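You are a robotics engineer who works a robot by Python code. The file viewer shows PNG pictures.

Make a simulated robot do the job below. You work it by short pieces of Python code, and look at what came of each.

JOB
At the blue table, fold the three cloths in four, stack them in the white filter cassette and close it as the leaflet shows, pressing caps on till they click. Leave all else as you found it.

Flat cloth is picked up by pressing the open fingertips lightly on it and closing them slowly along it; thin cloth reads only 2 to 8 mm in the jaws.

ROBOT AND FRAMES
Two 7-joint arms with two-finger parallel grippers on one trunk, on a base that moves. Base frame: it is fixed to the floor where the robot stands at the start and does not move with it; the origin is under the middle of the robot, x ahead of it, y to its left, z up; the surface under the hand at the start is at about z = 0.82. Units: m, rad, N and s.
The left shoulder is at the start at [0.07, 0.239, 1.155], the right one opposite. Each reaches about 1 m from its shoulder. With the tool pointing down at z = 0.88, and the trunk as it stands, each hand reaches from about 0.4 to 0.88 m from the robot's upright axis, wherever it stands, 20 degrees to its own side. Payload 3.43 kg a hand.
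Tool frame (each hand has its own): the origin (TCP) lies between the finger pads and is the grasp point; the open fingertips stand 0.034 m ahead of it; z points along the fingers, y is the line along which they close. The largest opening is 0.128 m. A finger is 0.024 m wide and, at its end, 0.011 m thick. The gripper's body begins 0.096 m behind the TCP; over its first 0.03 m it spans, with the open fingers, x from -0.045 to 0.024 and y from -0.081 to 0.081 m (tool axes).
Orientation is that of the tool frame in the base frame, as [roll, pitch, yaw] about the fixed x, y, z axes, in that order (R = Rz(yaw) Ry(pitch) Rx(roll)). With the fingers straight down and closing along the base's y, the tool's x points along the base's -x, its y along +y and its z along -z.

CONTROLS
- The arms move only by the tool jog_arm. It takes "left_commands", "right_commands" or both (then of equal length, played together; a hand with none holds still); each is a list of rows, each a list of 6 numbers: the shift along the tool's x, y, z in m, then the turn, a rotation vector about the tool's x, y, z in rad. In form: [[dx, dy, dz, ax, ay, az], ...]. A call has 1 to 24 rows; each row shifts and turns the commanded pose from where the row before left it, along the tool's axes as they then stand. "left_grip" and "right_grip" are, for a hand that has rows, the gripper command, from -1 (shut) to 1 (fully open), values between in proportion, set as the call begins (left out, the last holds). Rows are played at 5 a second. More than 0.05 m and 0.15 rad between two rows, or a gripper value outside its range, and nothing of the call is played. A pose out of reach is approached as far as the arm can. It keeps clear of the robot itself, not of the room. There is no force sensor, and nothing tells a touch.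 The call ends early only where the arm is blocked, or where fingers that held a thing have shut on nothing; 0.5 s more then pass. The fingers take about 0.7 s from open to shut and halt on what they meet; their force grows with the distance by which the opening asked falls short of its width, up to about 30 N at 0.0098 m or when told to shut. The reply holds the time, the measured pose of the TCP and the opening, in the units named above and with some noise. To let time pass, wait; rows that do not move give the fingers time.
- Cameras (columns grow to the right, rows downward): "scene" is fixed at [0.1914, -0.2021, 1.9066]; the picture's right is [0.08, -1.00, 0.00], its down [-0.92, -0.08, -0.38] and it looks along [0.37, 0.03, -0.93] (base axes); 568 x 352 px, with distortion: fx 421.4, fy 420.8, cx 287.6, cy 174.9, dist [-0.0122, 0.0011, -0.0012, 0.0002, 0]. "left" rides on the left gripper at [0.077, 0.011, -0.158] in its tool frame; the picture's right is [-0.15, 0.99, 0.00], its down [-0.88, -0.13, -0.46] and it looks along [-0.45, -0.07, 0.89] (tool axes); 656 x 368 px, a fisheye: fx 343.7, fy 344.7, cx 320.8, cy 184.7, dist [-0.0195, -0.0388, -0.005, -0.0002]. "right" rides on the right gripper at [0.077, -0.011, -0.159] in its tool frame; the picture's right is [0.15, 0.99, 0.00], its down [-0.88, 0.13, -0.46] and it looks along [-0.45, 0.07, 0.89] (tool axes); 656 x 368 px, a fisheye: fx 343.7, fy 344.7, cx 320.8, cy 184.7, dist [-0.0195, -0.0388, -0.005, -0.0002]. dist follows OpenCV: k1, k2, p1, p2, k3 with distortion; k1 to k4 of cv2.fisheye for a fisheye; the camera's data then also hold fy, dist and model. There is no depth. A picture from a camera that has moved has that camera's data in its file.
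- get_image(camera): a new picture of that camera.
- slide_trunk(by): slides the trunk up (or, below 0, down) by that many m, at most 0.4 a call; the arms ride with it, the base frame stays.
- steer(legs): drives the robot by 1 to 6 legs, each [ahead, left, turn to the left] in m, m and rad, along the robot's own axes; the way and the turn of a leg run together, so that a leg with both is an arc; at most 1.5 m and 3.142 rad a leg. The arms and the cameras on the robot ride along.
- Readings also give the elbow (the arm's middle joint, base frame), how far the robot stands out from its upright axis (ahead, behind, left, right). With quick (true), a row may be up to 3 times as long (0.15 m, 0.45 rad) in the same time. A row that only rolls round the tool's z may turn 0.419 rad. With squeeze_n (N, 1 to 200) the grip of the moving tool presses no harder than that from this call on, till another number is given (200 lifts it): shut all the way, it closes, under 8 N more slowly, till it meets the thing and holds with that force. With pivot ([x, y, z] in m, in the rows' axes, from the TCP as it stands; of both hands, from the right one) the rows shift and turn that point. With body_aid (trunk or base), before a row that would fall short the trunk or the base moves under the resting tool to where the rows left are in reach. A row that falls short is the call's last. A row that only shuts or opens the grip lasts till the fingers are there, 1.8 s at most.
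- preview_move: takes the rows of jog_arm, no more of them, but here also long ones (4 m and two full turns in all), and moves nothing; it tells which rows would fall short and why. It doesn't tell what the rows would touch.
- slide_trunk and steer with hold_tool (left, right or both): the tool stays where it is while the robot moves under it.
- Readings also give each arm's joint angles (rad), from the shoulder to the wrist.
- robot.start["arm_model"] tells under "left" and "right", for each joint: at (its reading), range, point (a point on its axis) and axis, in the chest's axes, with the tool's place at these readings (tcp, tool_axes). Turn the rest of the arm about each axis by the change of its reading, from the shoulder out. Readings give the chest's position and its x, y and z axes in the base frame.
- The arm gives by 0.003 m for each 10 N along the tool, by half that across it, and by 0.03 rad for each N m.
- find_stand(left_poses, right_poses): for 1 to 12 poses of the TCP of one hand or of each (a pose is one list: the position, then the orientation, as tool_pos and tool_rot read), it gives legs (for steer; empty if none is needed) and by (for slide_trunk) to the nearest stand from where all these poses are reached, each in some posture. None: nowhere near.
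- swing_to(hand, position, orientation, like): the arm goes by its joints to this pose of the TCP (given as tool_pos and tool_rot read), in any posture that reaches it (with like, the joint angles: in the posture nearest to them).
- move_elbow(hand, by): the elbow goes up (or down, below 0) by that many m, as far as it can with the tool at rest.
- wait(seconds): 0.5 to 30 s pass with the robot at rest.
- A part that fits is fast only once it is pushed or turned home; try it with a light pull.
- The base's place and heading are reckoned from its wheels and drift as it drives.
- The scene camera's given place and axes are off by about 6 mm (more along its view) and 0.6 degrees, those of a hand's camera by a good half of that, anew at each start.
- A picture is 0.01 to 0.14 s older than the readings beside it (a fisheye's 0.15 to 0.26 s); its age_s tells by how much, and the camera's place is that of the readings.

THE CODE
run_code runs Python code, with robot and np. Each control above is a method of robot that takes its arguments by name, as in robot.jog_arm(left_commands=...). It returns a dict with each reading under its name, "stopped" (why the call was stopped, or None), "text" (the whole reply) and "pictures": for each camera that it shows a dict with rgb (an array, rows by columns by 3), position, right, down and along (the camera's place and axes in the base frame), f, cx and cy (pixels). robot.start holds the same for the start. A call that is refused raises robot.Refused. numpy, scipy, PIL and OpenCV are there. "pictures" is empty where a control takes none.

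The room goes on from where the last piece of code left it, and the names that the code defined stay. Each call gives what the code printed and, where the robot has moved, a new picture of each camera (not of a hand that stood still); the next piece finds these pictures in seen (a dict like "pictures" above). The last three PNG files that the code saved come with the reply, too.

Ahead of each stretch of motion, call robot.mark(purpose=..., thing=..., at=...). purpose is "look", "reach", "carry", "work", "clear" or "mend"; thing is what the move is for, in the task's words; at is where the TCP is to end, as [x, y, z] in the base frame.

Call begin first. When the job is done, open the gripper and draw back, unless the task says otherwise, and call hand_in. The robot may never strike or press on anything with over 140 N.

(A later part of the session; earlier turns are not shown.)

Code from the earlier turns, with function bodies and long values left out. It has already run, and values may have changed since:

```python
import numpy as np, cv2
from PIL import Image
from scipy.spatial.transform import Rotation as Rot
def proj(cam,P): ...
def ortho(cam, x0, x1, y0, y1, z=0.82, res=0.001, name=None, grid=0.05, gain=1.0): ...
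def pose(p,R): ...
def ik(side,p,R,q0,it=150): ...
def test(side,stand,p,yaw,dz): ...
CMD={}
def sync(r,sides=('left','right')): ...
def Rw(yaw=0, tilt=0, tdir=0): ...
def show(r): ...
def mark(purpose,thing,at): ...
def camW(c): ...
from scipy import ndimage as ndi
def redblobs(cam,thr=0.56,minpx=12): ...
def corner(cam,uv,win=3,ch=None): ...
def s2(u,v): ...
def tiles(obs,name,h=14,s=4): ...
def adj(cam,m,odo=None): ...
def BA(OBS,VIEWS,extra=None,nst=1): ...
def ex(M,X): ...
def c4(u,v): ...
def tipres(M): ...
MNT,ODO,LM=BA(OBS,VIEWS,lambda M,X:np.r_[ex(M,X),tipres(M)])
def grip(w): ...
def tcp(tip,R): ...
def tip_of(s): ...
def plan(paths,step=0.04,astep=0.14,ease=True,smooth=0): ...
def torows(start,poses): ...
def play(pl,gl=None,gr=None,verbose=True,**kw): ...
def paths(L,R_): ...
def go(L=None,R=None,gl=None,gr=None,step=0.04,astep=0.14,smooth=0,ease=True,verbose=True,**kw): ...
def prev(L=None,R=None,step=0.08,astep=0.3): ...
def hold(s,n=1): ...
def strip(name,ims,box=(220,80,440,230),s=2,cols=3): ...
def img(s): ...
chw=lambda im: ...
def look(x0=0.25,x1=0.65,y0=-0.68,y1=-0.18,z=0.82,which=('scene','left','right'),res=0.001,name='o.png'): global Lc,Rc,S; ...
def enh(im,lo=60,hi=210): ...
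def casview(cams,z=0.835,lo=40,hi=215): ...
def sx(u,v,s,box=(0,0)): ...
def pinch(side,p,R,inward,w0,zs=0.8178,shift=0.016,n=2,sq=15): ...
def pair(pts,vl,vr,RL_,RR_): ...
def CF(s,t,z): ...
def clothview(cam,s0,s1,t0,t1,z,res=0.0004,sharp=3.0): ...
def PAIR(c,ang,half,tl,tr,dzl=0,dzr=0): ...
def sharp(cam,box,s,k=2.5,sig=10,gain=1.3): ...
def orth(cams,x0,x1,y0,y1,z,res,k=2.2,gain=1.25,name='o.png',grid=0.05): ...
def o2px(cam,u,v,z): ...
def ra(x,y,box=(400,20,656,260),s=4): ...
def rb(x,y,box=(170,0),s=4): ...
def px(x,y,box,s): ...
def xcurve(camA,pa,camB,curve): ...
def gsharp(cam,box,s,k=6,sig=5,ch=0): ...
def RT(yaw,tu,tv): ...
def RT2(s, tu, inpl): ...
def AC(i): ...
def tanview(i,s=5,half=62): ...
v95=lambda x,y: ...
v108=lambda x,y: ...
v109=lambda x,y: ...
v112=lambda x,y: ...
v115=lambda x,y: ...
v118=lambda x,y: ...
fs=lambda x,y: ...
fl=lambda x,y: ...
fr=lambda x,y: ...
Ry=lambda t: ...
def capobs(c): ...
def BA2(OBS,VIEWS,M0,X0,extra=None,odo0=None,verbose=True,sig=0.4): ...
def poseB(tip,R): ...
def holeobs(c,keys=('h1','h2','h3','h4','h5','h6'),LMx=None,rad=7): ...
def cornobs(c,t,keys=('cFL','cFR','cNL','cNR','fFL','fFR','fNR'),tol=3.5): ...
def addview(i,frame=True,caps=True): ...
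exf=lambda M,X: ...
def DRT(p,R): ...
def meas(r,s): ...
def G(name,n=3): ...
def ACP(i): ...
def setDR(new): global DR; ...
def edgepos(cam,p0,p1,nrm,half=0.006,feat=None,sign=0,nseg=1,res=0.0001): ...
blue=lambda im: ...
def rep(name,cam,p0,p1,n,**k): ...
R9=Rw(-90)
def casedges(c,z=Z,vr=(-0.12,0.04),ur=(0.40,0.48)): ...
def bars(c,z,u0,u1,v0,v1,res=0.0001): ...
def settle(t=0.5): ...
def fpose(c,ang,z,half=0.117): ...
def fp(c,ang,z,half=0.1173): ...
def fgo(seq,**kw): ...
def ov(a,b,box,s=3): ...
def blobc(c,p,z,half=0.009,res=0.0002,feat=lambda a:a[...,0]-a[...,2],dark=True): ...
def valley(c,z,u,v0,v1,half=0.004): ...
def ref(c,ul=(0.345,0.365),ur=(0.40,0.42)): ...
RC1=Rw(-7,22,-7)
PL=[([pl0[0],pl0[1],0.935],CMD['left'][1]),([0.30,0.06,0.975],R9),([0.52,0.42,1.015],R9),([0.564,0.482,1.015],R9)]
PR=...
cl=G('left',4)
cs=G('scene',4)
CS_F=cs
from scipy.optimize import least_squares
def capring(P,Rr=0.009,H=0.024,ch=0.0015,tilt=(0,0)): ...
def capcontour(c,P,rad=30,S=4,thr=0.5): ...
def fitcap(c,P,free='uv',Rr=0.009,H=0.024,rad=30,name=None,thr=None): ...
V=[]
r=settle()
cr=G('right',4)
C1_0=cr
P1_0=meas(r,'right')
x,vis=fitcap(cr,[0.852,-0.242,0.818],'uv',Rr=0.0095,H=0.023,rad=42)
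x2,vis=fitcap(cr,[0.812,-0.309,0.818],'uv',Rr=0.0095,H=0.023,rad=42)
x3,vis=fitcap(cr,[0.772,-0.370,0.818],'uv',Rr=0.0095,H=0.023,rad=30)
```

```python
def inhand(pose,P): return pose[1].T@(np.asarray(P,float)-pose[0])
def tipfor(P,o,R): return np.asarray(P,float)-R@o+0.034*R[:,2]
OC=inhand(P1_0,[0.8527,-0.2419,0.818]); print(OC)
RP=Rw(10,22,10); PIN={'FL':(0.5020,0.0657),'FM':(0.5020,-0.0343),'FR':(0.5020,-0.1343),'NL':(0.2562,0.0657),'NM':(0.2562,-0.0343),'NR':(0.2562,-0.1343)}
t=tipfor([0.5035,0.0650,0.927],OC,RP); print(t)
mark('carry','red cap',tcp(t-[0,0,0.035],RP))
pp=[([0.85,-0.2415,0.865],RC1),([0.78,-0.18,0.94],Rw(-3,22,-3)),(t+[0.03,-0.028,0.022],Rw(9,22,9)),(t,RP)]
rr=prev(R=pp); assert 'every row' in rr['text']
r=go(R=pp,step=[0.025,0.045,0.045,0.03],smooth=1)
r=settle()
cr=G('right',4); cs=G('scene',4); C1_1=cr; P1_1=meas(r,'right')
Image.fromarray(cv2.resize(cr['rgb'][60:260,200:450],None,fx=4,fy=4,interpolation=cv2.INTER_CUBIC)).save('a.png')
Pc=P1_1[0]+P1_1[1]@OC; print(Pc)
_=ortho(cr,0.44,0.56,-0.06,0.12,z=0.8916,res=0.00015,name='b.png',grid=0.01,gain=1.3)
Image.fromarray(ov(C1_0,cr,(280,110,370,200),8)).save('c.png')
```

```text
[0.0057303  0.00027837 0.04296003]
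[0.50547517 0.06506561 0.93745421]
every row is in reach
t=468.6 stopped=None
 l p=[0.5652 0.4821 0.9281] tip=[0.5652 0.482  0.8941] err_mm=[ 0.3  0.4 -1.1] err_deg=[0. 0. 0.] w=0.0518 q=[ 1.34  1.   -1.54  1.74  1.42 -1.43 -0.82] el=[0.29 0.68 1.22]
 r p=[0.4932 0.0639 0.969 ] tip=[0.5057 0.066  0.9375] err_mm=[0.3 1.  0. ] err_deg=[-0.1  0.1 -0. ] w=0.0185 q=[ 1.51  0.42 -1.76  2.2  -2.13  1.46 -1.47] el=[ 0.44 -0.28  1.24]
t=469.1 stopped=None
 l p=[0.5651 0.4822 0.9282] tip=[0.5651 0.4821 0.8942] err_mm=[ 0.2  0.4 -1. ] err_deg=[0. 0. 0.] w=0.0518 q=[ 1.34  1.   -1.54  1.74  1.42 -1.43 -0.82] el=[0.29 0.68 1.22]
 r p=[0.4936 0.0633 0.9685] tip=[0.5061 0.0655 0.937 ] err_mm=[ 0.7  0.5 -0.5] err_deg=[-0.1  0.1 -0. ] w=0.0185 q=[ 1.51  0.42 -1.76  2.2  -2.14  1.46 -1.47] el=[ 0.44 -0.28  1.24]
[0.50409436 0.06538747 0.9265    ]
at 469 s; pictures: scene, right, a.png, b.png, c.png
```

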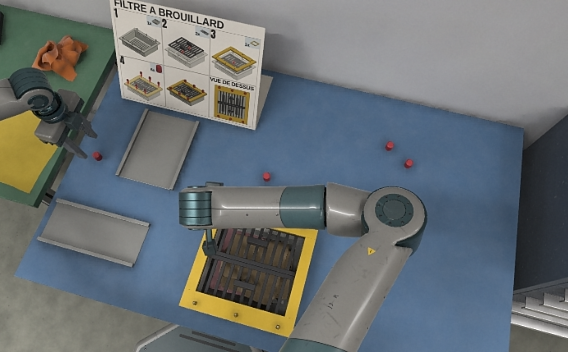

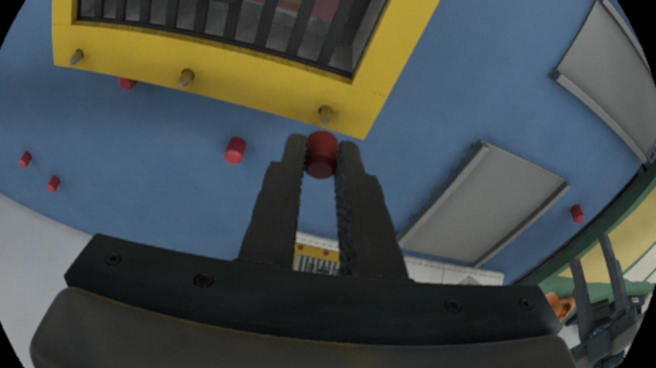

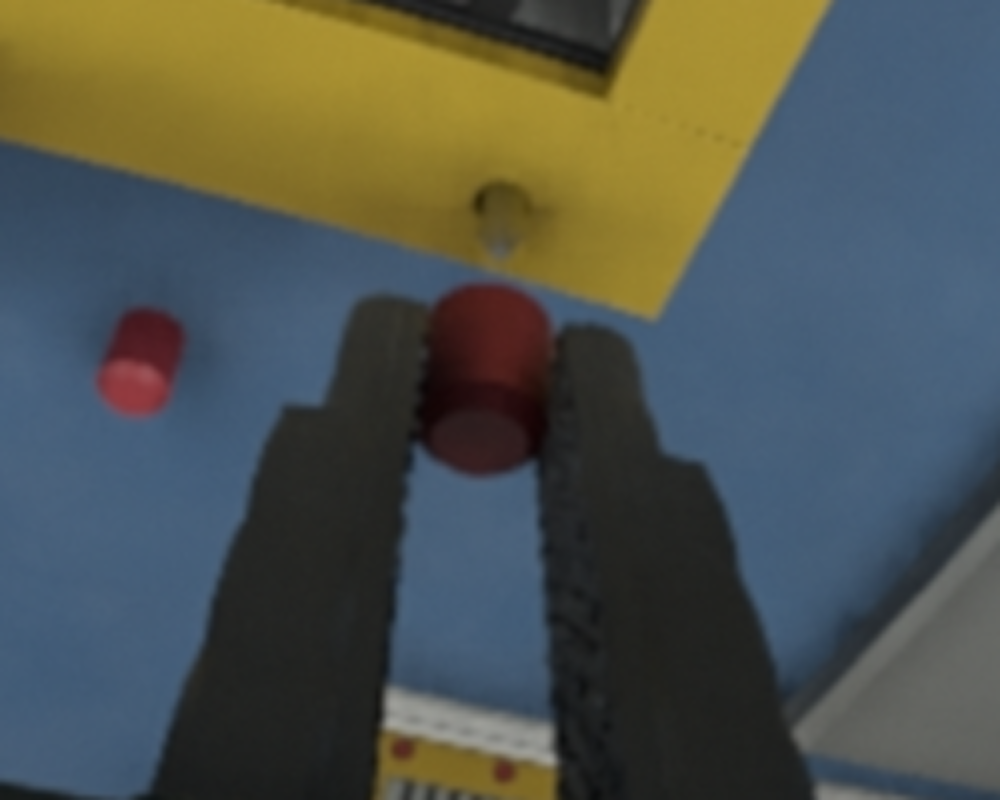

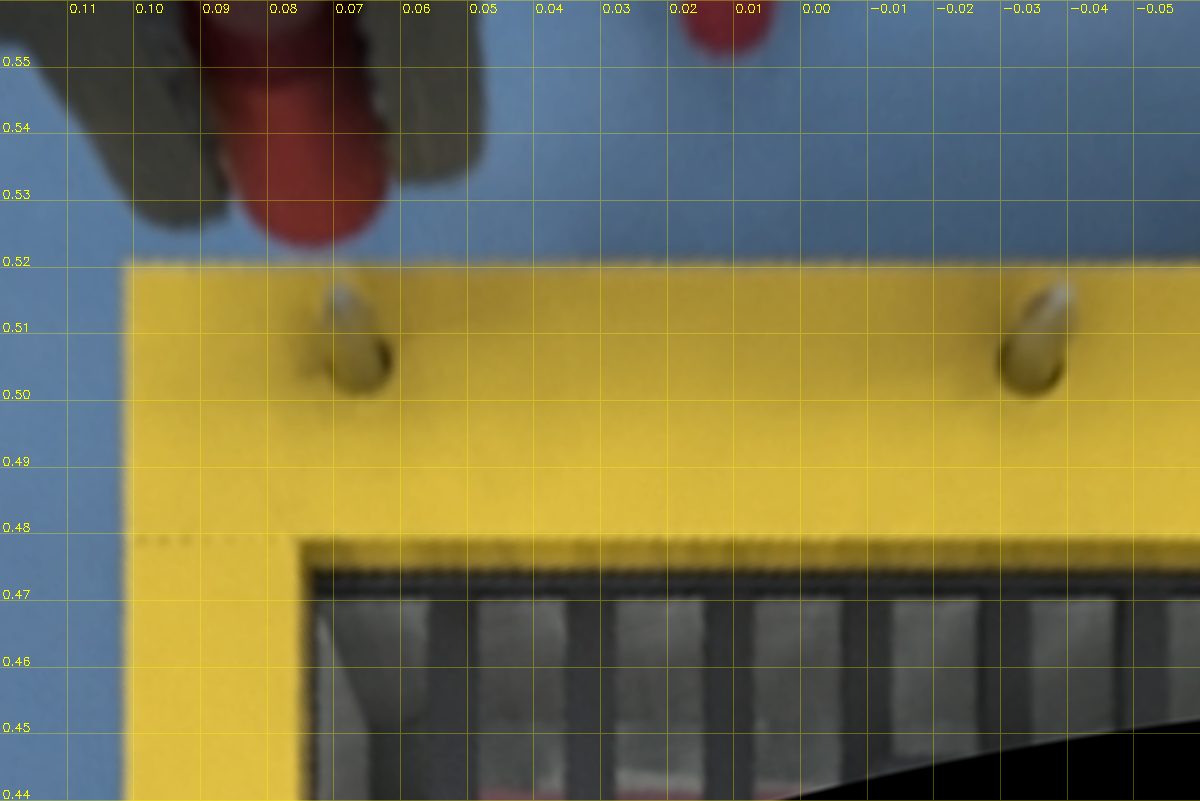

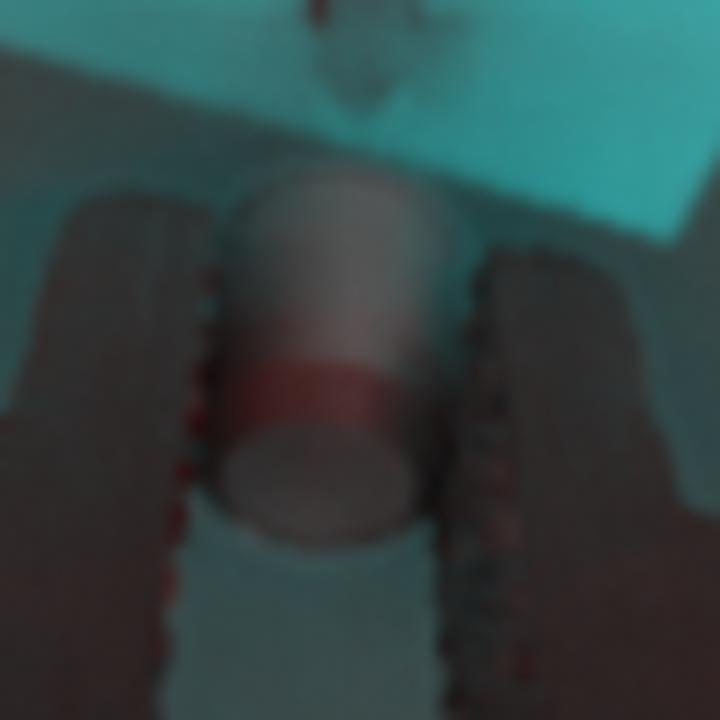

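```python
def holefit(c,p,z,name=None):
    # circle of the hole's rim from the half nearest the camera
    d=c['position'][:2]-np.array(p[:2]); a0=np.arctan2(d[1],d[0]); F=c['rgb'].astype(np.float32); F=F[...,0]+F[...,1]
    cen=np.array(p[:2],float)
    for it in range(3):
        th=a0+np.radians(np.linspace(-100,100,21)); rr=np.arange(0.003,0.008,0.00005); pts=[]
        for t in th:
            P=np.c_[cen[0]+rr*np.cos(t),cen[1]+rr*np.sin(t),np.full(len(rr),z)]; uv=proj(c,P).astype(np.float32)
            V=cv2.remap(F,uv[None,:,0],uv[None,:,1],cv2.INTER_CUBIC)[0]; g=np.gradient(ndi.gaussian_filter1d(V,4)); j=np.argmax(g[3:-3])+3
            pts.append((P[j,0],P[j,1],g[j]))
        pts=np.array(pts); w=np.clip(pts[:,2]/pts[:,2].max(),0,1)
        cen=least_squares(lambda x:w*(np.hypot(pts[:,0]-x[0],pts[:,1]-x[1])-0.0048)*1e3,cen,loss='soft_l1',f_scale=0.3,x_scale=1e-3).x
    return cen
for z in (0.8916,0.893):
    print(z,[holefit(cr,(0.5052-(z-0.8916)*0.8,v),z).round(4) for v in (0.0662,-0.0345,-0.135)])
    print('  far edge',(0.52+edgepos(cr,[0.52,-0.15,z],[0.52,0.05,z],[1,0,0],feat=lambda a:a[...,0]-a[...,2],nseg=4)).round(4),'left',(0.101+edgepos(cr,[0.46,0.101,z],[0.51,0.101,z],[0,1,0],nseg=2)).round(4),'right',(-0.17+edgepos(cr,[0.48,-0.17,z],[0.51,-0.17,z],[0,1,0],nseg=2)).round(4))
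z=0.8916
print('scene',(0.5175+edgepos(CS_F,[0.5175,-0.15,z],[0.5175,0.05,z],[1,0,0],nseg=4)).round(4),(0.2415+edgepos(CS_F,[0.2415,-0.15,z],[0.2415,0.05,z],[1,0,0],nseg=4)).round(4),(0.101+edgepos(CS_F,[0.3,0.101,z],[0.51,0.101,z],[0,1,0],nseg=3)).round(4),(-0.17+edgepos(CS_F,[0.3,-0.17,z],[0.51,-0.17,z],[0,1,0],nseg=3)).round(4))
for k in ('c2','c3','c4','c6'):
    print(k,LM[k].round(4),fitcap(cr,[LM[k][0]+0.002,LM[k][1],0.818],'uv',Rr=0.0095,H=0.023,rad=20)[0])
```

```text
0.8916 [array([0.5053, 0.0661]), array([ 0.5052, -0.0343]), array([ 0.5052, -0.1349])]
  far edge [0.5204 0.5205 0.5204 0.5204] left [0.1014 0.1016] right [-0.17   -0.1701]
0.893 [array([0.5044, 0.0658]), array([ 0.5042, -0.0339]), array([ 0.5042, -0.1337])]
  far edge [0.5193 0.5194 0.5193 0.5193] left [0.1009 0.1011] right [-0.1686 -0.1687]
scene [0.5174 0.5176 0.5177 0.5179] [0.2408 0.2409 0.2411 0.2411] [0.101  0.1007 0.1006] [-0.1692 -0.1695 -0.1696]
c2 [ 0.81   -0.3093  0.8308] {'u': 0.8139, 'v': -0.3084, 'z': 0.818, 'R': 0.0095, 'H': 0.023, 'a': 0.0, 'b': 0.0, 'rms': 0.3426}
c3 [ 0.7692 -0.3707  0.8308] {'u': 0.7738, 'v': -0.3703, 'z': 0.818, 'R': 0.0095, 'H': 0.023, 'a': 0.0, 'b': 0.0, 'rms': 0.3602}
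c4 [0.6286 0.0029 0.8304] {'u': 0.6312, 'v': 0.0037, 'z': 0.818, 'R': 0.0095, 'H': 0.023, 'a': 0.0, 'b': 0.0, 'rms': 0.2872}
c6 [0.5639 0.4821 0.8304] {'u': 0.5661, 'v': 0.4873, 'z': 0.818, 'R': 0.0095, 'H': 0.023, 'a': 0.0, 'b': 0.0, 'rms': 0.4593}
at 469 s; pictures: none, as the robot has not moved
```

```python
T1=tip_of('right')+[0.0010,0.0005,0]
mark('work','red cap',tcp([T1[0],T1[1],0.9023],RP))
r=go(R=[([T1[0],T1[1],0.922],RP),([T1[0],T1[1],0.9078],RP)],step=[0.008,0.005],ease=False)
r=settle()
cr=G('right',4); C1_2=cr
Image.fromarray(cv2.resize(cr['rgb'][90:220,240:410],None,fx=6,fy=6,interpolation=cv2.INTER_CUBIC)).save('a.png')
Image.fromarray(ov(C1_1,cr,(280,110,370,200),8)).save('c.png')
```

```text
t=470.6 stopped=None
 l p=[0.5651 0.4822 0.9282] tip=[0.5651 0.4821 0.8942] err_mm=[ 0.2  0.4 -1. ] err_deg=[0. 0. 0.] w=0.0518 q=[ 1.34  1.   -1.54  1.74  1.42 -1.43 -0.82] el=[0.29 0.68 1.22]
 r p=[0.4942 0.0639 0.9391] tip=[0.5067 0.0661 0.9076] err_mm=[ 0.3  0.6 -0.2] err_deg=[-0.1  0.1 -0. ] w=0.0185 q=[ 1.46  0.42 -1.8   2.17 -2.2   1.44 -1.47] el=[ 0.44 -0.28  1.22]
t=471.1 stopped=None
 l p=[0.5651 0.4822 0.9282] tip=[0.5651 0.4821 0.8942] err_mm=[ 0.2  0.4 -1. ] err_deg=[0. 0. 0.] w=0.0518 q=[ 1.34  1.   -1.54  1.74  1.42 -1.43 -0.82] el=[0.29 0.68 1.22]
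 r p=[0.4942 0.0638 0.9387] tip=[0.5067 0.066  0.9072] err_mm=[ 0.3  0.5 -0.6] err_deg=[-0.1  0.1 -0. ] w=0.0185 q=[ 1.46  0.42 -1.8   2.17 -2.2   1.44 -1.47] el=[ 0.44 -0.28  1.22]
at 471 s; pictures: scene, right, a.png, c.png
```

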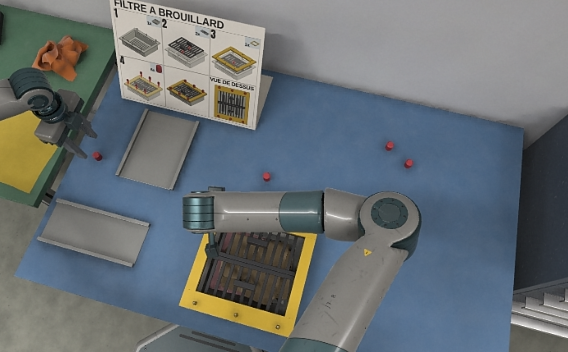

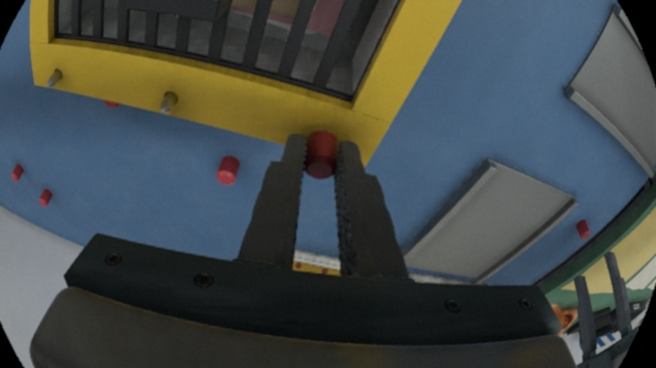

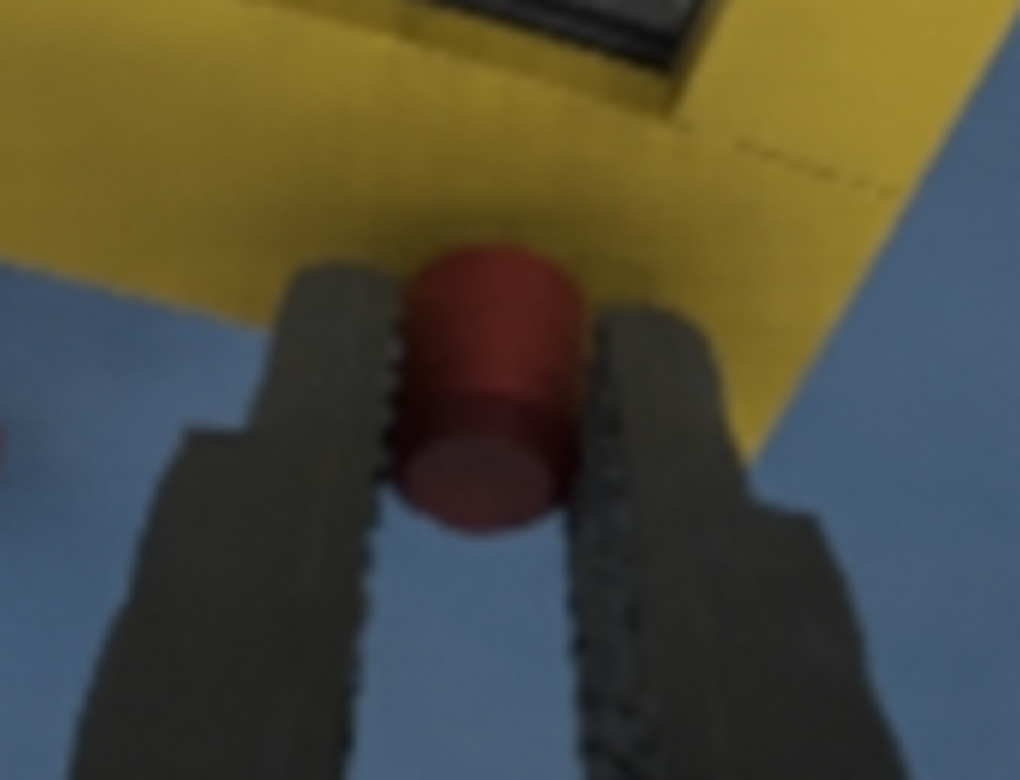

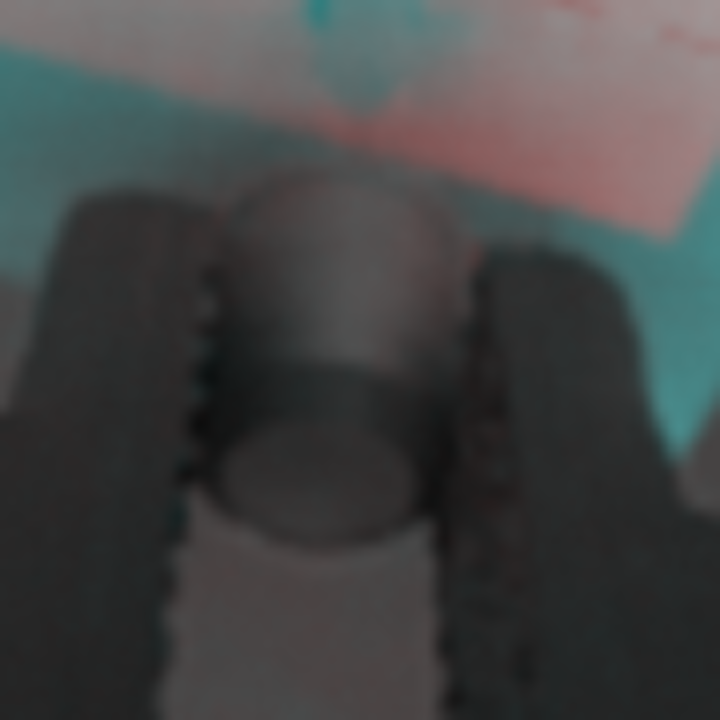

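```python
def mtip(r,s): p,R=meas(r,s); return p+0.034*R[:,2]
LOG=[]
for z in (0.9035,0.9005,0.8975,0.8945):
    r=go(R=[([T1[0],T1[1],z],RP)],step=0.005,ease=False,verbose=False)
    m=mtip(r,'right'); LOG.append((z,m)); print(z,m.round(4),'lag mm',round((m[2]-z)*1e3,1),r['right_width'],r['clock'])
show(r)
cr=G('right',4); C1_3=cr
Image.fromarray(cv2.resize(cr['rgb'][90:220,240:410],None,fx=6,fy=6,interpolation=cv2.INTER_CUBIC)).save('a.png')
Image.fromarray(ov(C1_2,cr,(280,110,370,200),8)).save('c.png')
```

```text
0.9035 [0.5065 0.0658 0.9041] lag mm 0.6 0.0185 471.6
0.9005 [0.5065 0.0659 0.9039] lag mm 3.4 0.0185 472.1
0.8975 [0.5059 0.0661 0.9029] lag mm 5.4 0.0185 472.5
0.8945 [0.506  0.0661 0.9029] lag mm 8.4 0.0185 472.8
t=472.8 stopped=None
 l p=[0.5642 0.4819 0.9287] tip=[0.5642 0.4819 0.8947] err_mm=[-0.6  0.2 -0.5] err_deg=[0. 0. 0.] w=0.0518 q=[ 1.34  1.   -1.54  1.73  1.42 -1.43 -0.82] el=[0.29 0.68 1.22]
 r p=[0.4933 0.0639 0.9344] tip=[0.506  0.0661 0.9029] err_mm=[-0.6  0.5  8.4] err_deg=[ 0.1 -0.3 -0.1] w=0.0185 q=[ 1.45  0.42 -1.8   2.17 -2.22  1.43 -1.47] el=[ 0.44 -0.28  1.22]
at 473 s; pictures: scene, right, a.png, c.png
```

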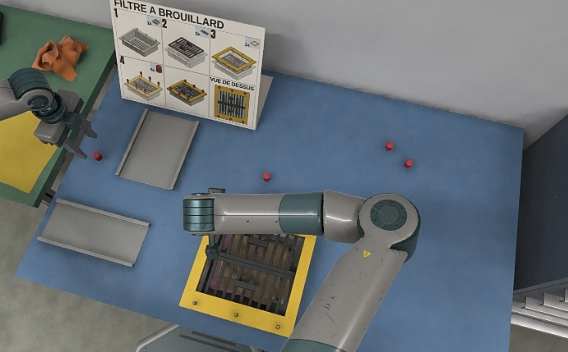

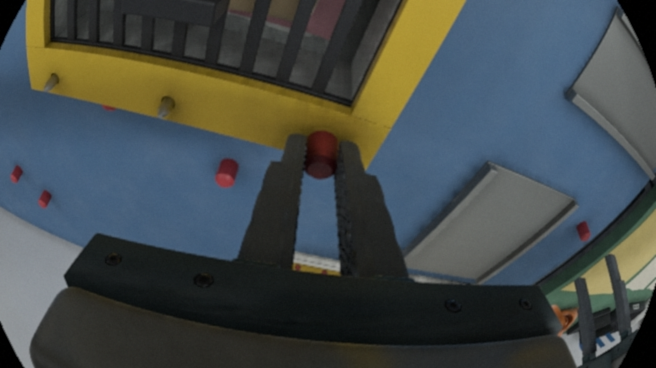

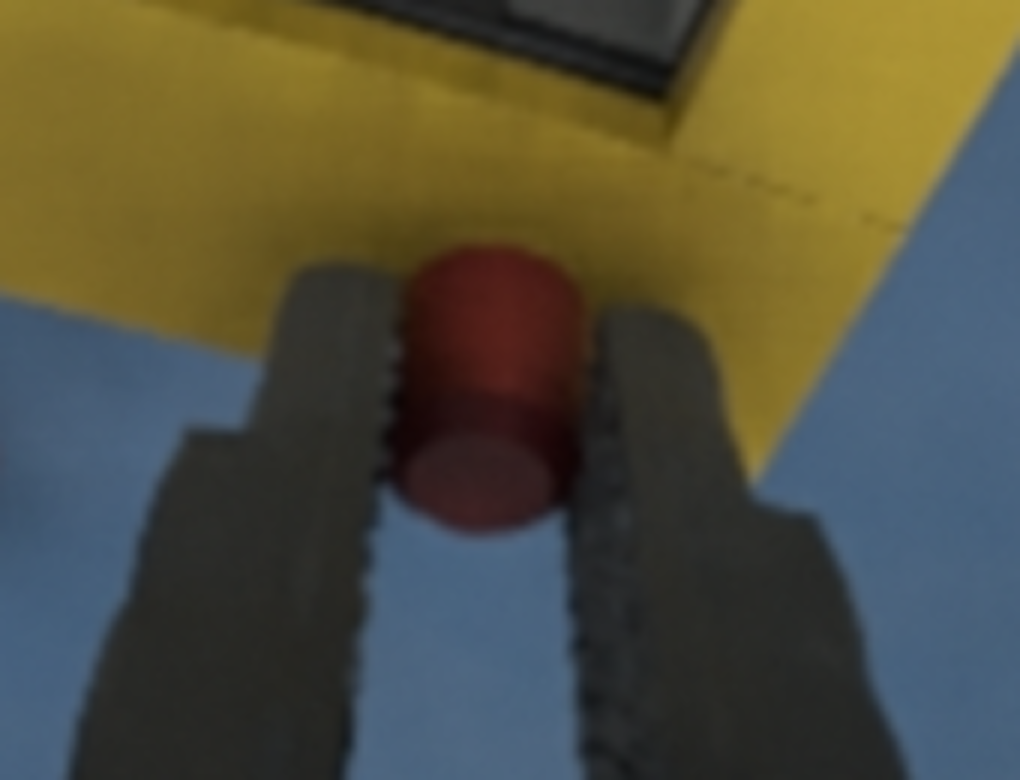

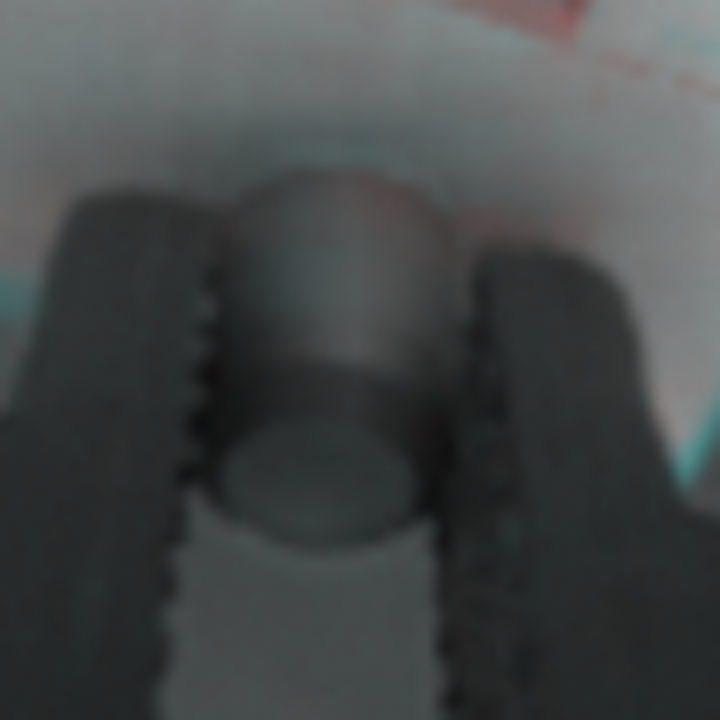

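```python
r=go(R=[([T1[0],T1[1],0.9062],RP)],step=0.006,ease=False)
r=settle()
cr=G('right',4); C1_4=cr
Image.fromarray(ov(C1_3,cr,(200,30,450,230),4)).save('c.png')
```

```text
t=473.7 stopped=None
 l p=[0.5653 0.4824 0.9283] tip=[0.5653 0.4823 0.8943] err_mm=[ 0.4  0.7 -0.9] err_deg=[0. 0. 0.] w=0.0518 q=[ 1.35  1.   -1.54  1.74  1.42 -1.43 -0.82] el=[0.29 0.68 1.22]
 r p=[0.4936 0.0639 0.9345] tip=[0.506  0.0661 0.9029] err_mm=[-0.3  0.6 -3.2] err_deg=[-0.1  0.2 -0. ] w=0.0185 q=[ 1.45  0.42 -1.8   2.17 -2.21  1.44 -1.47] el=[ 0.44 -0.28  1.22]
t=474.2 stopped=None
 l p=[0.5652 0.4823 0.9284] tip=[0.5652 0.4822 0.8944] err_mm=[ 0.3  0.6 -0.8] err_deg=[0. 0. 0.] w=0.0518 q=[ 1.35  1.   -1.54  1.74  1.42 -1.43 -0.82] el=[0.29 0.68 1.22]
 r p=[0.4936 0.0639 0.9345] tip=[0.5059 0.0661 0.9029] err_mm=[-0.3  0.6 -3.2] err_deg=[-0.2  0.4 -0. ] w=0.0185 q=[ 1.45  0.42 -1.8   2.17 -2.2   1.43 -1.47] el=[ 0.44 -0.28  1.22]
at 474 s; pictures: scene, c.png
```

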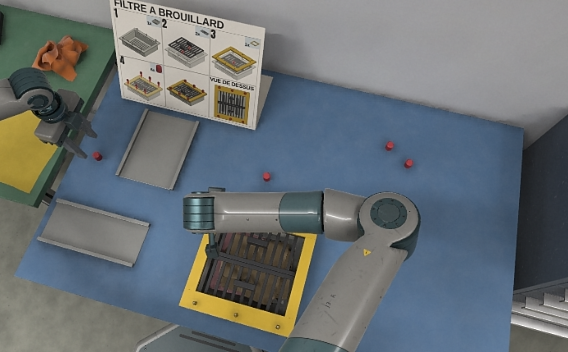

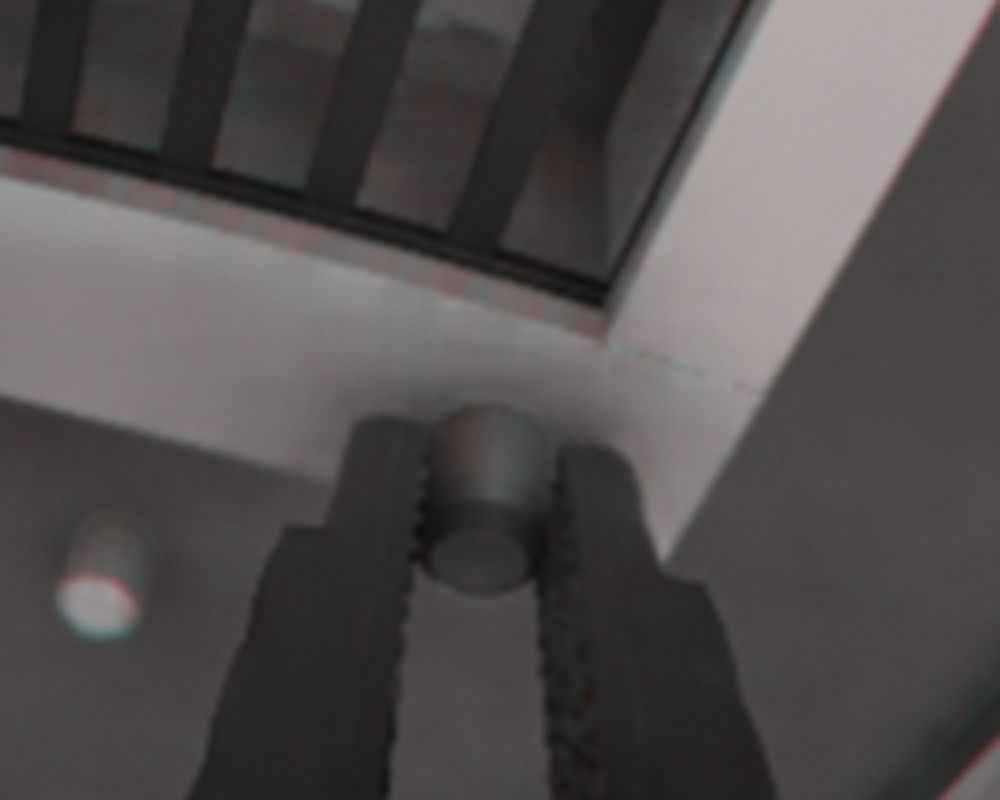

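```python
mark('clear','red cap',tcp(T1*[1,1,0]+[0,0,0.94],RP))
r=play({'right':hold('right',1)},gr=0.04,verbose=False)
RC2=Rw(-12,22,-12); g2=np.array([0.8143,-0.3094,0.8302]); g6=np.array([0.5639,0.4812,0.8302])
mark('reach','red cap',tcp(g2,RC2))
l0=tip_of('left')
PR=[([T1[0]-0.004,T1[1],0.94],RP),([0.55,0.015,0.955],Rw(7,22,7)),([0.77,-0.285,0.925],Rw(-11,22,-11)),(g2+[-0.014,0.003,0.04],RC2),(g2,RC2)]
PL=[(l0,R9),(l0,R9),(l0,R9),(g6+[0,0,0.04],R9),(g6,R9)]
rr=prev(L=PL,R=PR); assert 'every row' in rr['text']
r=go(L=PL,R=PR,gl=0.04,step=[0.025,0.045,0.048,0.035,0.02],smooth=1)
cl=G('left',3); cr=G('right',3); cs=G('scene',3)
Image.fromarray(np.hstack([cv2.resize(c['rgb'][90:220,250:400],None,fx=4,fy=4,interpolation=cv2.INTER_CUBIC) for c in (cl,cr)])).save('a.png')
_=ortho(cs,0.22,0.54,-0.19,0.13,z=0.8916,res=0.0003,name='b.png',grid=0.05,gain=1.1)
```

```text
every row is in reach
t=479.3 stopped=None
 l p=[0.5635 0.4813 0.8631] tip=[0.5635 0.4812 0.8291] err_mm=[-0.4  0.1 -1.1] err_deg=[-0.2  0.1 -0.3] w=0.0399 q=[ 1.24  0.97 -1.56  1.68  1.36 -1.34 -0.84] el=[0.29 0.68 1.19]
 r p=[ 0.8021 -0.307   0.8603] tip=[ 0.8145 -0.3096  0.8287] err_mm=[ 0.3 -0.2 -1.4] err_deg=[0.  0.2 0.2] w=0.0395 q=[ 1.36  0.62 -1.73  0.94 -1.78  0.92 -2.49] el=[ 0.4  -0.36  1.19]
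at 479 s; pictures: scene, right, left, a.png, b.png
```

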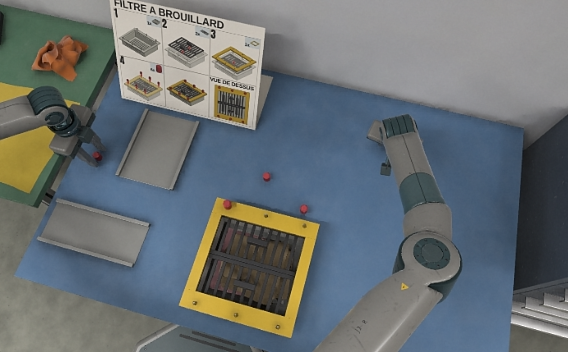

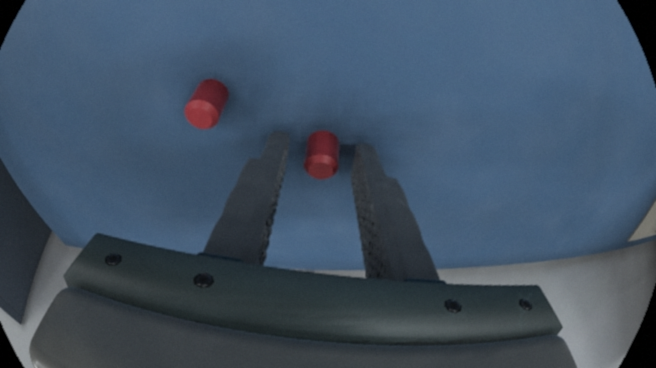

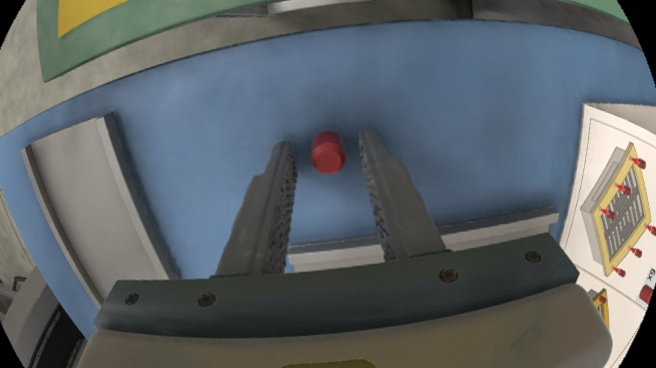

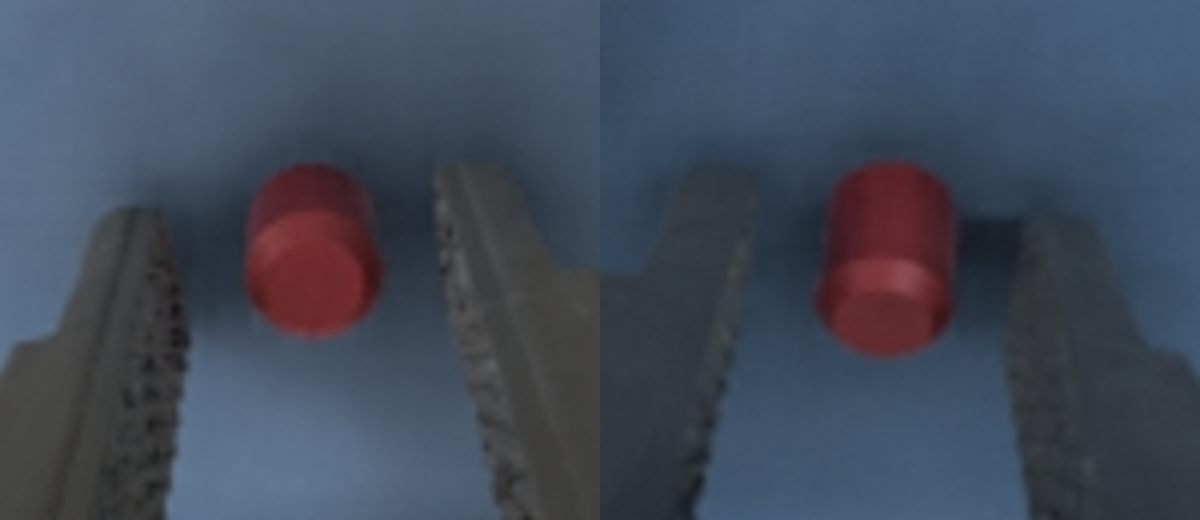

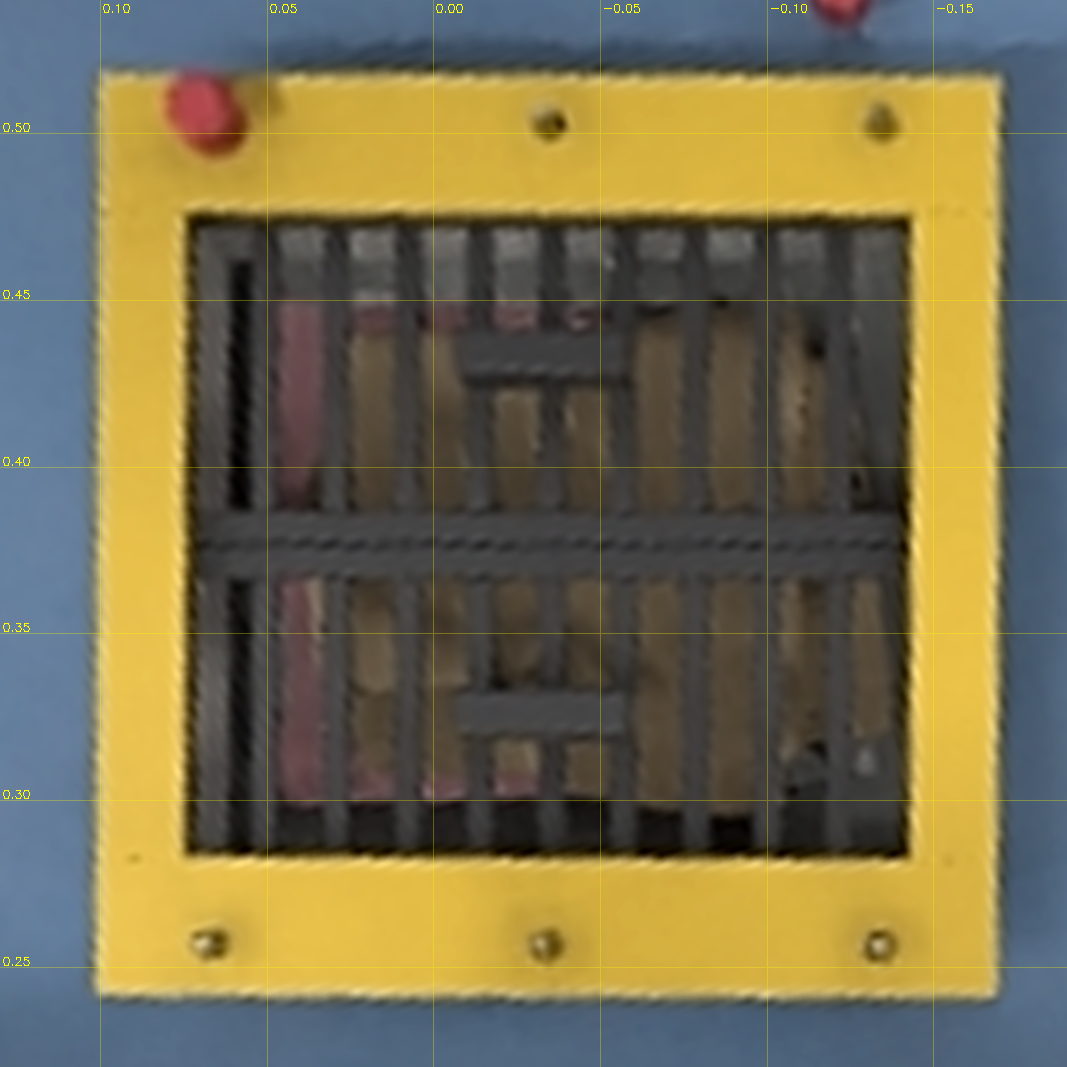

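```python
r=play({'left':hold('left',1),'right':hold('right',1)},gl=0.0,gr=0.0,squeeze_n=200,verbose=False)
r=settle()
cl=G('left',4); cr=G('right',4); CL0=cl; CR0=cr
xl,vl=fitcap(cl,[0.564,0.481,0.8188],'uv',Rr=0.0095,H=0.023,rad=42); xr,vr=fitcap(cr,[0.812,-0.309,0.8188],'uv',Rr=0.0095,H=0.023,rad=42); print(xl,xr)
Image.fromarray(np.hstack([vl,vr])).save('c.png')
OL=inhand(meas(r,'left'),[xl['u'],xl['v'],0.8188]); OR=inhand(meas(r,'right'),[xr['u'],xr['v'],0.8188]); print(OL,OR)
assert 0.016<r['left_width']<0.02 and 0.016<r['right_width']<0.02 and abs(OL[1])<0.002 and abs(OR[1])<0.002
RL=Rw(-60); RR=Rw(25,22,25)
tl=tipfor([0.2575,0.0652,0.9345],OL,RL); tr=tipfor([0.5043,-0.0345,0.928],OR,RR); print(tl,tr)
PL=[(g6+[0,-0.003,0.035],R9),([0.52,0.42,0.94],Rw(-86)),(tl+[0.02,0.035,0.015],Rw(-62)),(tl,RL)]
PR=[(g2+[-0.004,0.001,0.035],RC2),([0.76,-0.265,0.94],Rw(-6,22,-6)),(tr+[0.03,-0.028,0.02],Rw(23,22,23)),(tr,RR)]
rr=prev(L=PL,R=PR); assert 'every row' in rr['text']
mark('carry','red caps',tcp(tl-[0,0,0.04],RL))
r=go(L=PL,R=PR,step=[0.025,0.045,0.045,0.03],smooth=1)
r=settle()
cl=G('left',4); cr=G('right',4); CL1=cl; CR1=cr
Image.fromarray(np.hstack([cv2.resize(c['rgb'][60:220,240:400],None,fx=4,fy=4,interpolation=cv2.INTER_CUBIC) for c in (cl,cr)])).save('a.png')
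Image.fromarray(np.hstack([ov(CL0,cl,(280,110,370,200),6),ov(CR0,cr,(280,110,370,200),6)])).save('b.png')
def capnow(r,s,o): p,R=meas(r,s); return p+R@o
print('cap L',capnow(r,'left',OL).round(4),'cap R',capnow(r,'right',OR).round(4))
```

```text
t=480.8 stopped=None
 l p=[0.5635 0.4813 0.863 ] tip=[0.5634 0.4812 0.829 ] err_mm=[-0.4  0.1 -1.2] err_deg=[-0.2  0.2 -0.3] w=0.0189 q=[ 1.24  0.97 -1.56  1.68  1.36 -1.34 -0.84] el=[0.29 0.68 1.19]
 r p=[ 0.8028 -0.3066  0.8608] tip=[ 0.8151 -0.3092  0.8292] err_mm=[ 0.9  0.1 -0.9] err_deg=[0.  0.3 0.2] w=0.0185 q=[ 1.36  0.62 -1.73  0.94 -1.78  0.92 -2.49] el=[ 0.4  -0.36  1.19]
{'u': 0.5637, 'v': 0.4824, 'z': 0.8188, 'R': 0.0095, 'H': 0.023, 'a': 0.0, 'b': 0.0, 'rms': 1.5196} {'u': 0.8124, 'v': -0.3083, 'z': 0.8188, 'R': 0.0095, 'H': 0.023, 'a': 0.0, 'b': 0.0, 'rms': 0.977}
[0.00128496 0.00031495 0.04419437] [0.00647453 0.00037183 0.04262954]
[0.25786973 0.06392972 0.94469437] [ 0.50696797 -0.03366617  0.93842657]
every row is in reach
t=485.3 stopped=None
 l p=[0.2562 0.0655 0.9785] tip=[0.2562 0.0654 0.9445] err_mm=[-1.6  1.5 -0.2] err_deg=[-0.1 -0.  -0.2] w=0.0189 q=[ 1.37  0.05 -1.63  2.4   1.38 -1.68  1.29] el=[0.46 0.33 1.19]
 r p=[ 0.4966 -0.0386  0.9698] tip=[ 0.508  -0.0332  0.9382] err_mm=[ 1.2  0.4 -0.2] err_deg=[ 0.1  0.2 -0. ] w=0.0185 q=[ 1.52  0.75 -1.78  2.28 -2.12  1.26 -1.94] el=[ 0.37 -0.41  1.25]
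t=485.8 stopped=None
 l p=[0.2562 0.0655 0.9785] tip=[0.2562 0.0655 0.9445] err_mm=[-1.6  1.5 -0.2] err_deg=[-0.   0.  -0.2] w=0.0189 q=[ 1.37  0.05 -1.63  2.4   1.38 -1.68  1.29] el=[0.46 0.33 1.19]
 r p=[ 0.4967 -0.0388  0.9697] tip=[ 0.5081 -0.0334  0.9381] err_mm=[ 1.2  0.3 -0.3] err_deg=[ 0.1  0.2 -0. ] w=0.0185 q=[ 1.52  0.75 -1.78  2.28 -2.13  1.26 -1.94] el=[ 0.37 -0.41  1.25]
cap L [0.2558 0.0667 0.9343] cap R [ 0.5054 -0.0342  0.9277]
at 486 s; pictures: scene, right, left, c.png, a.png, b.png
```

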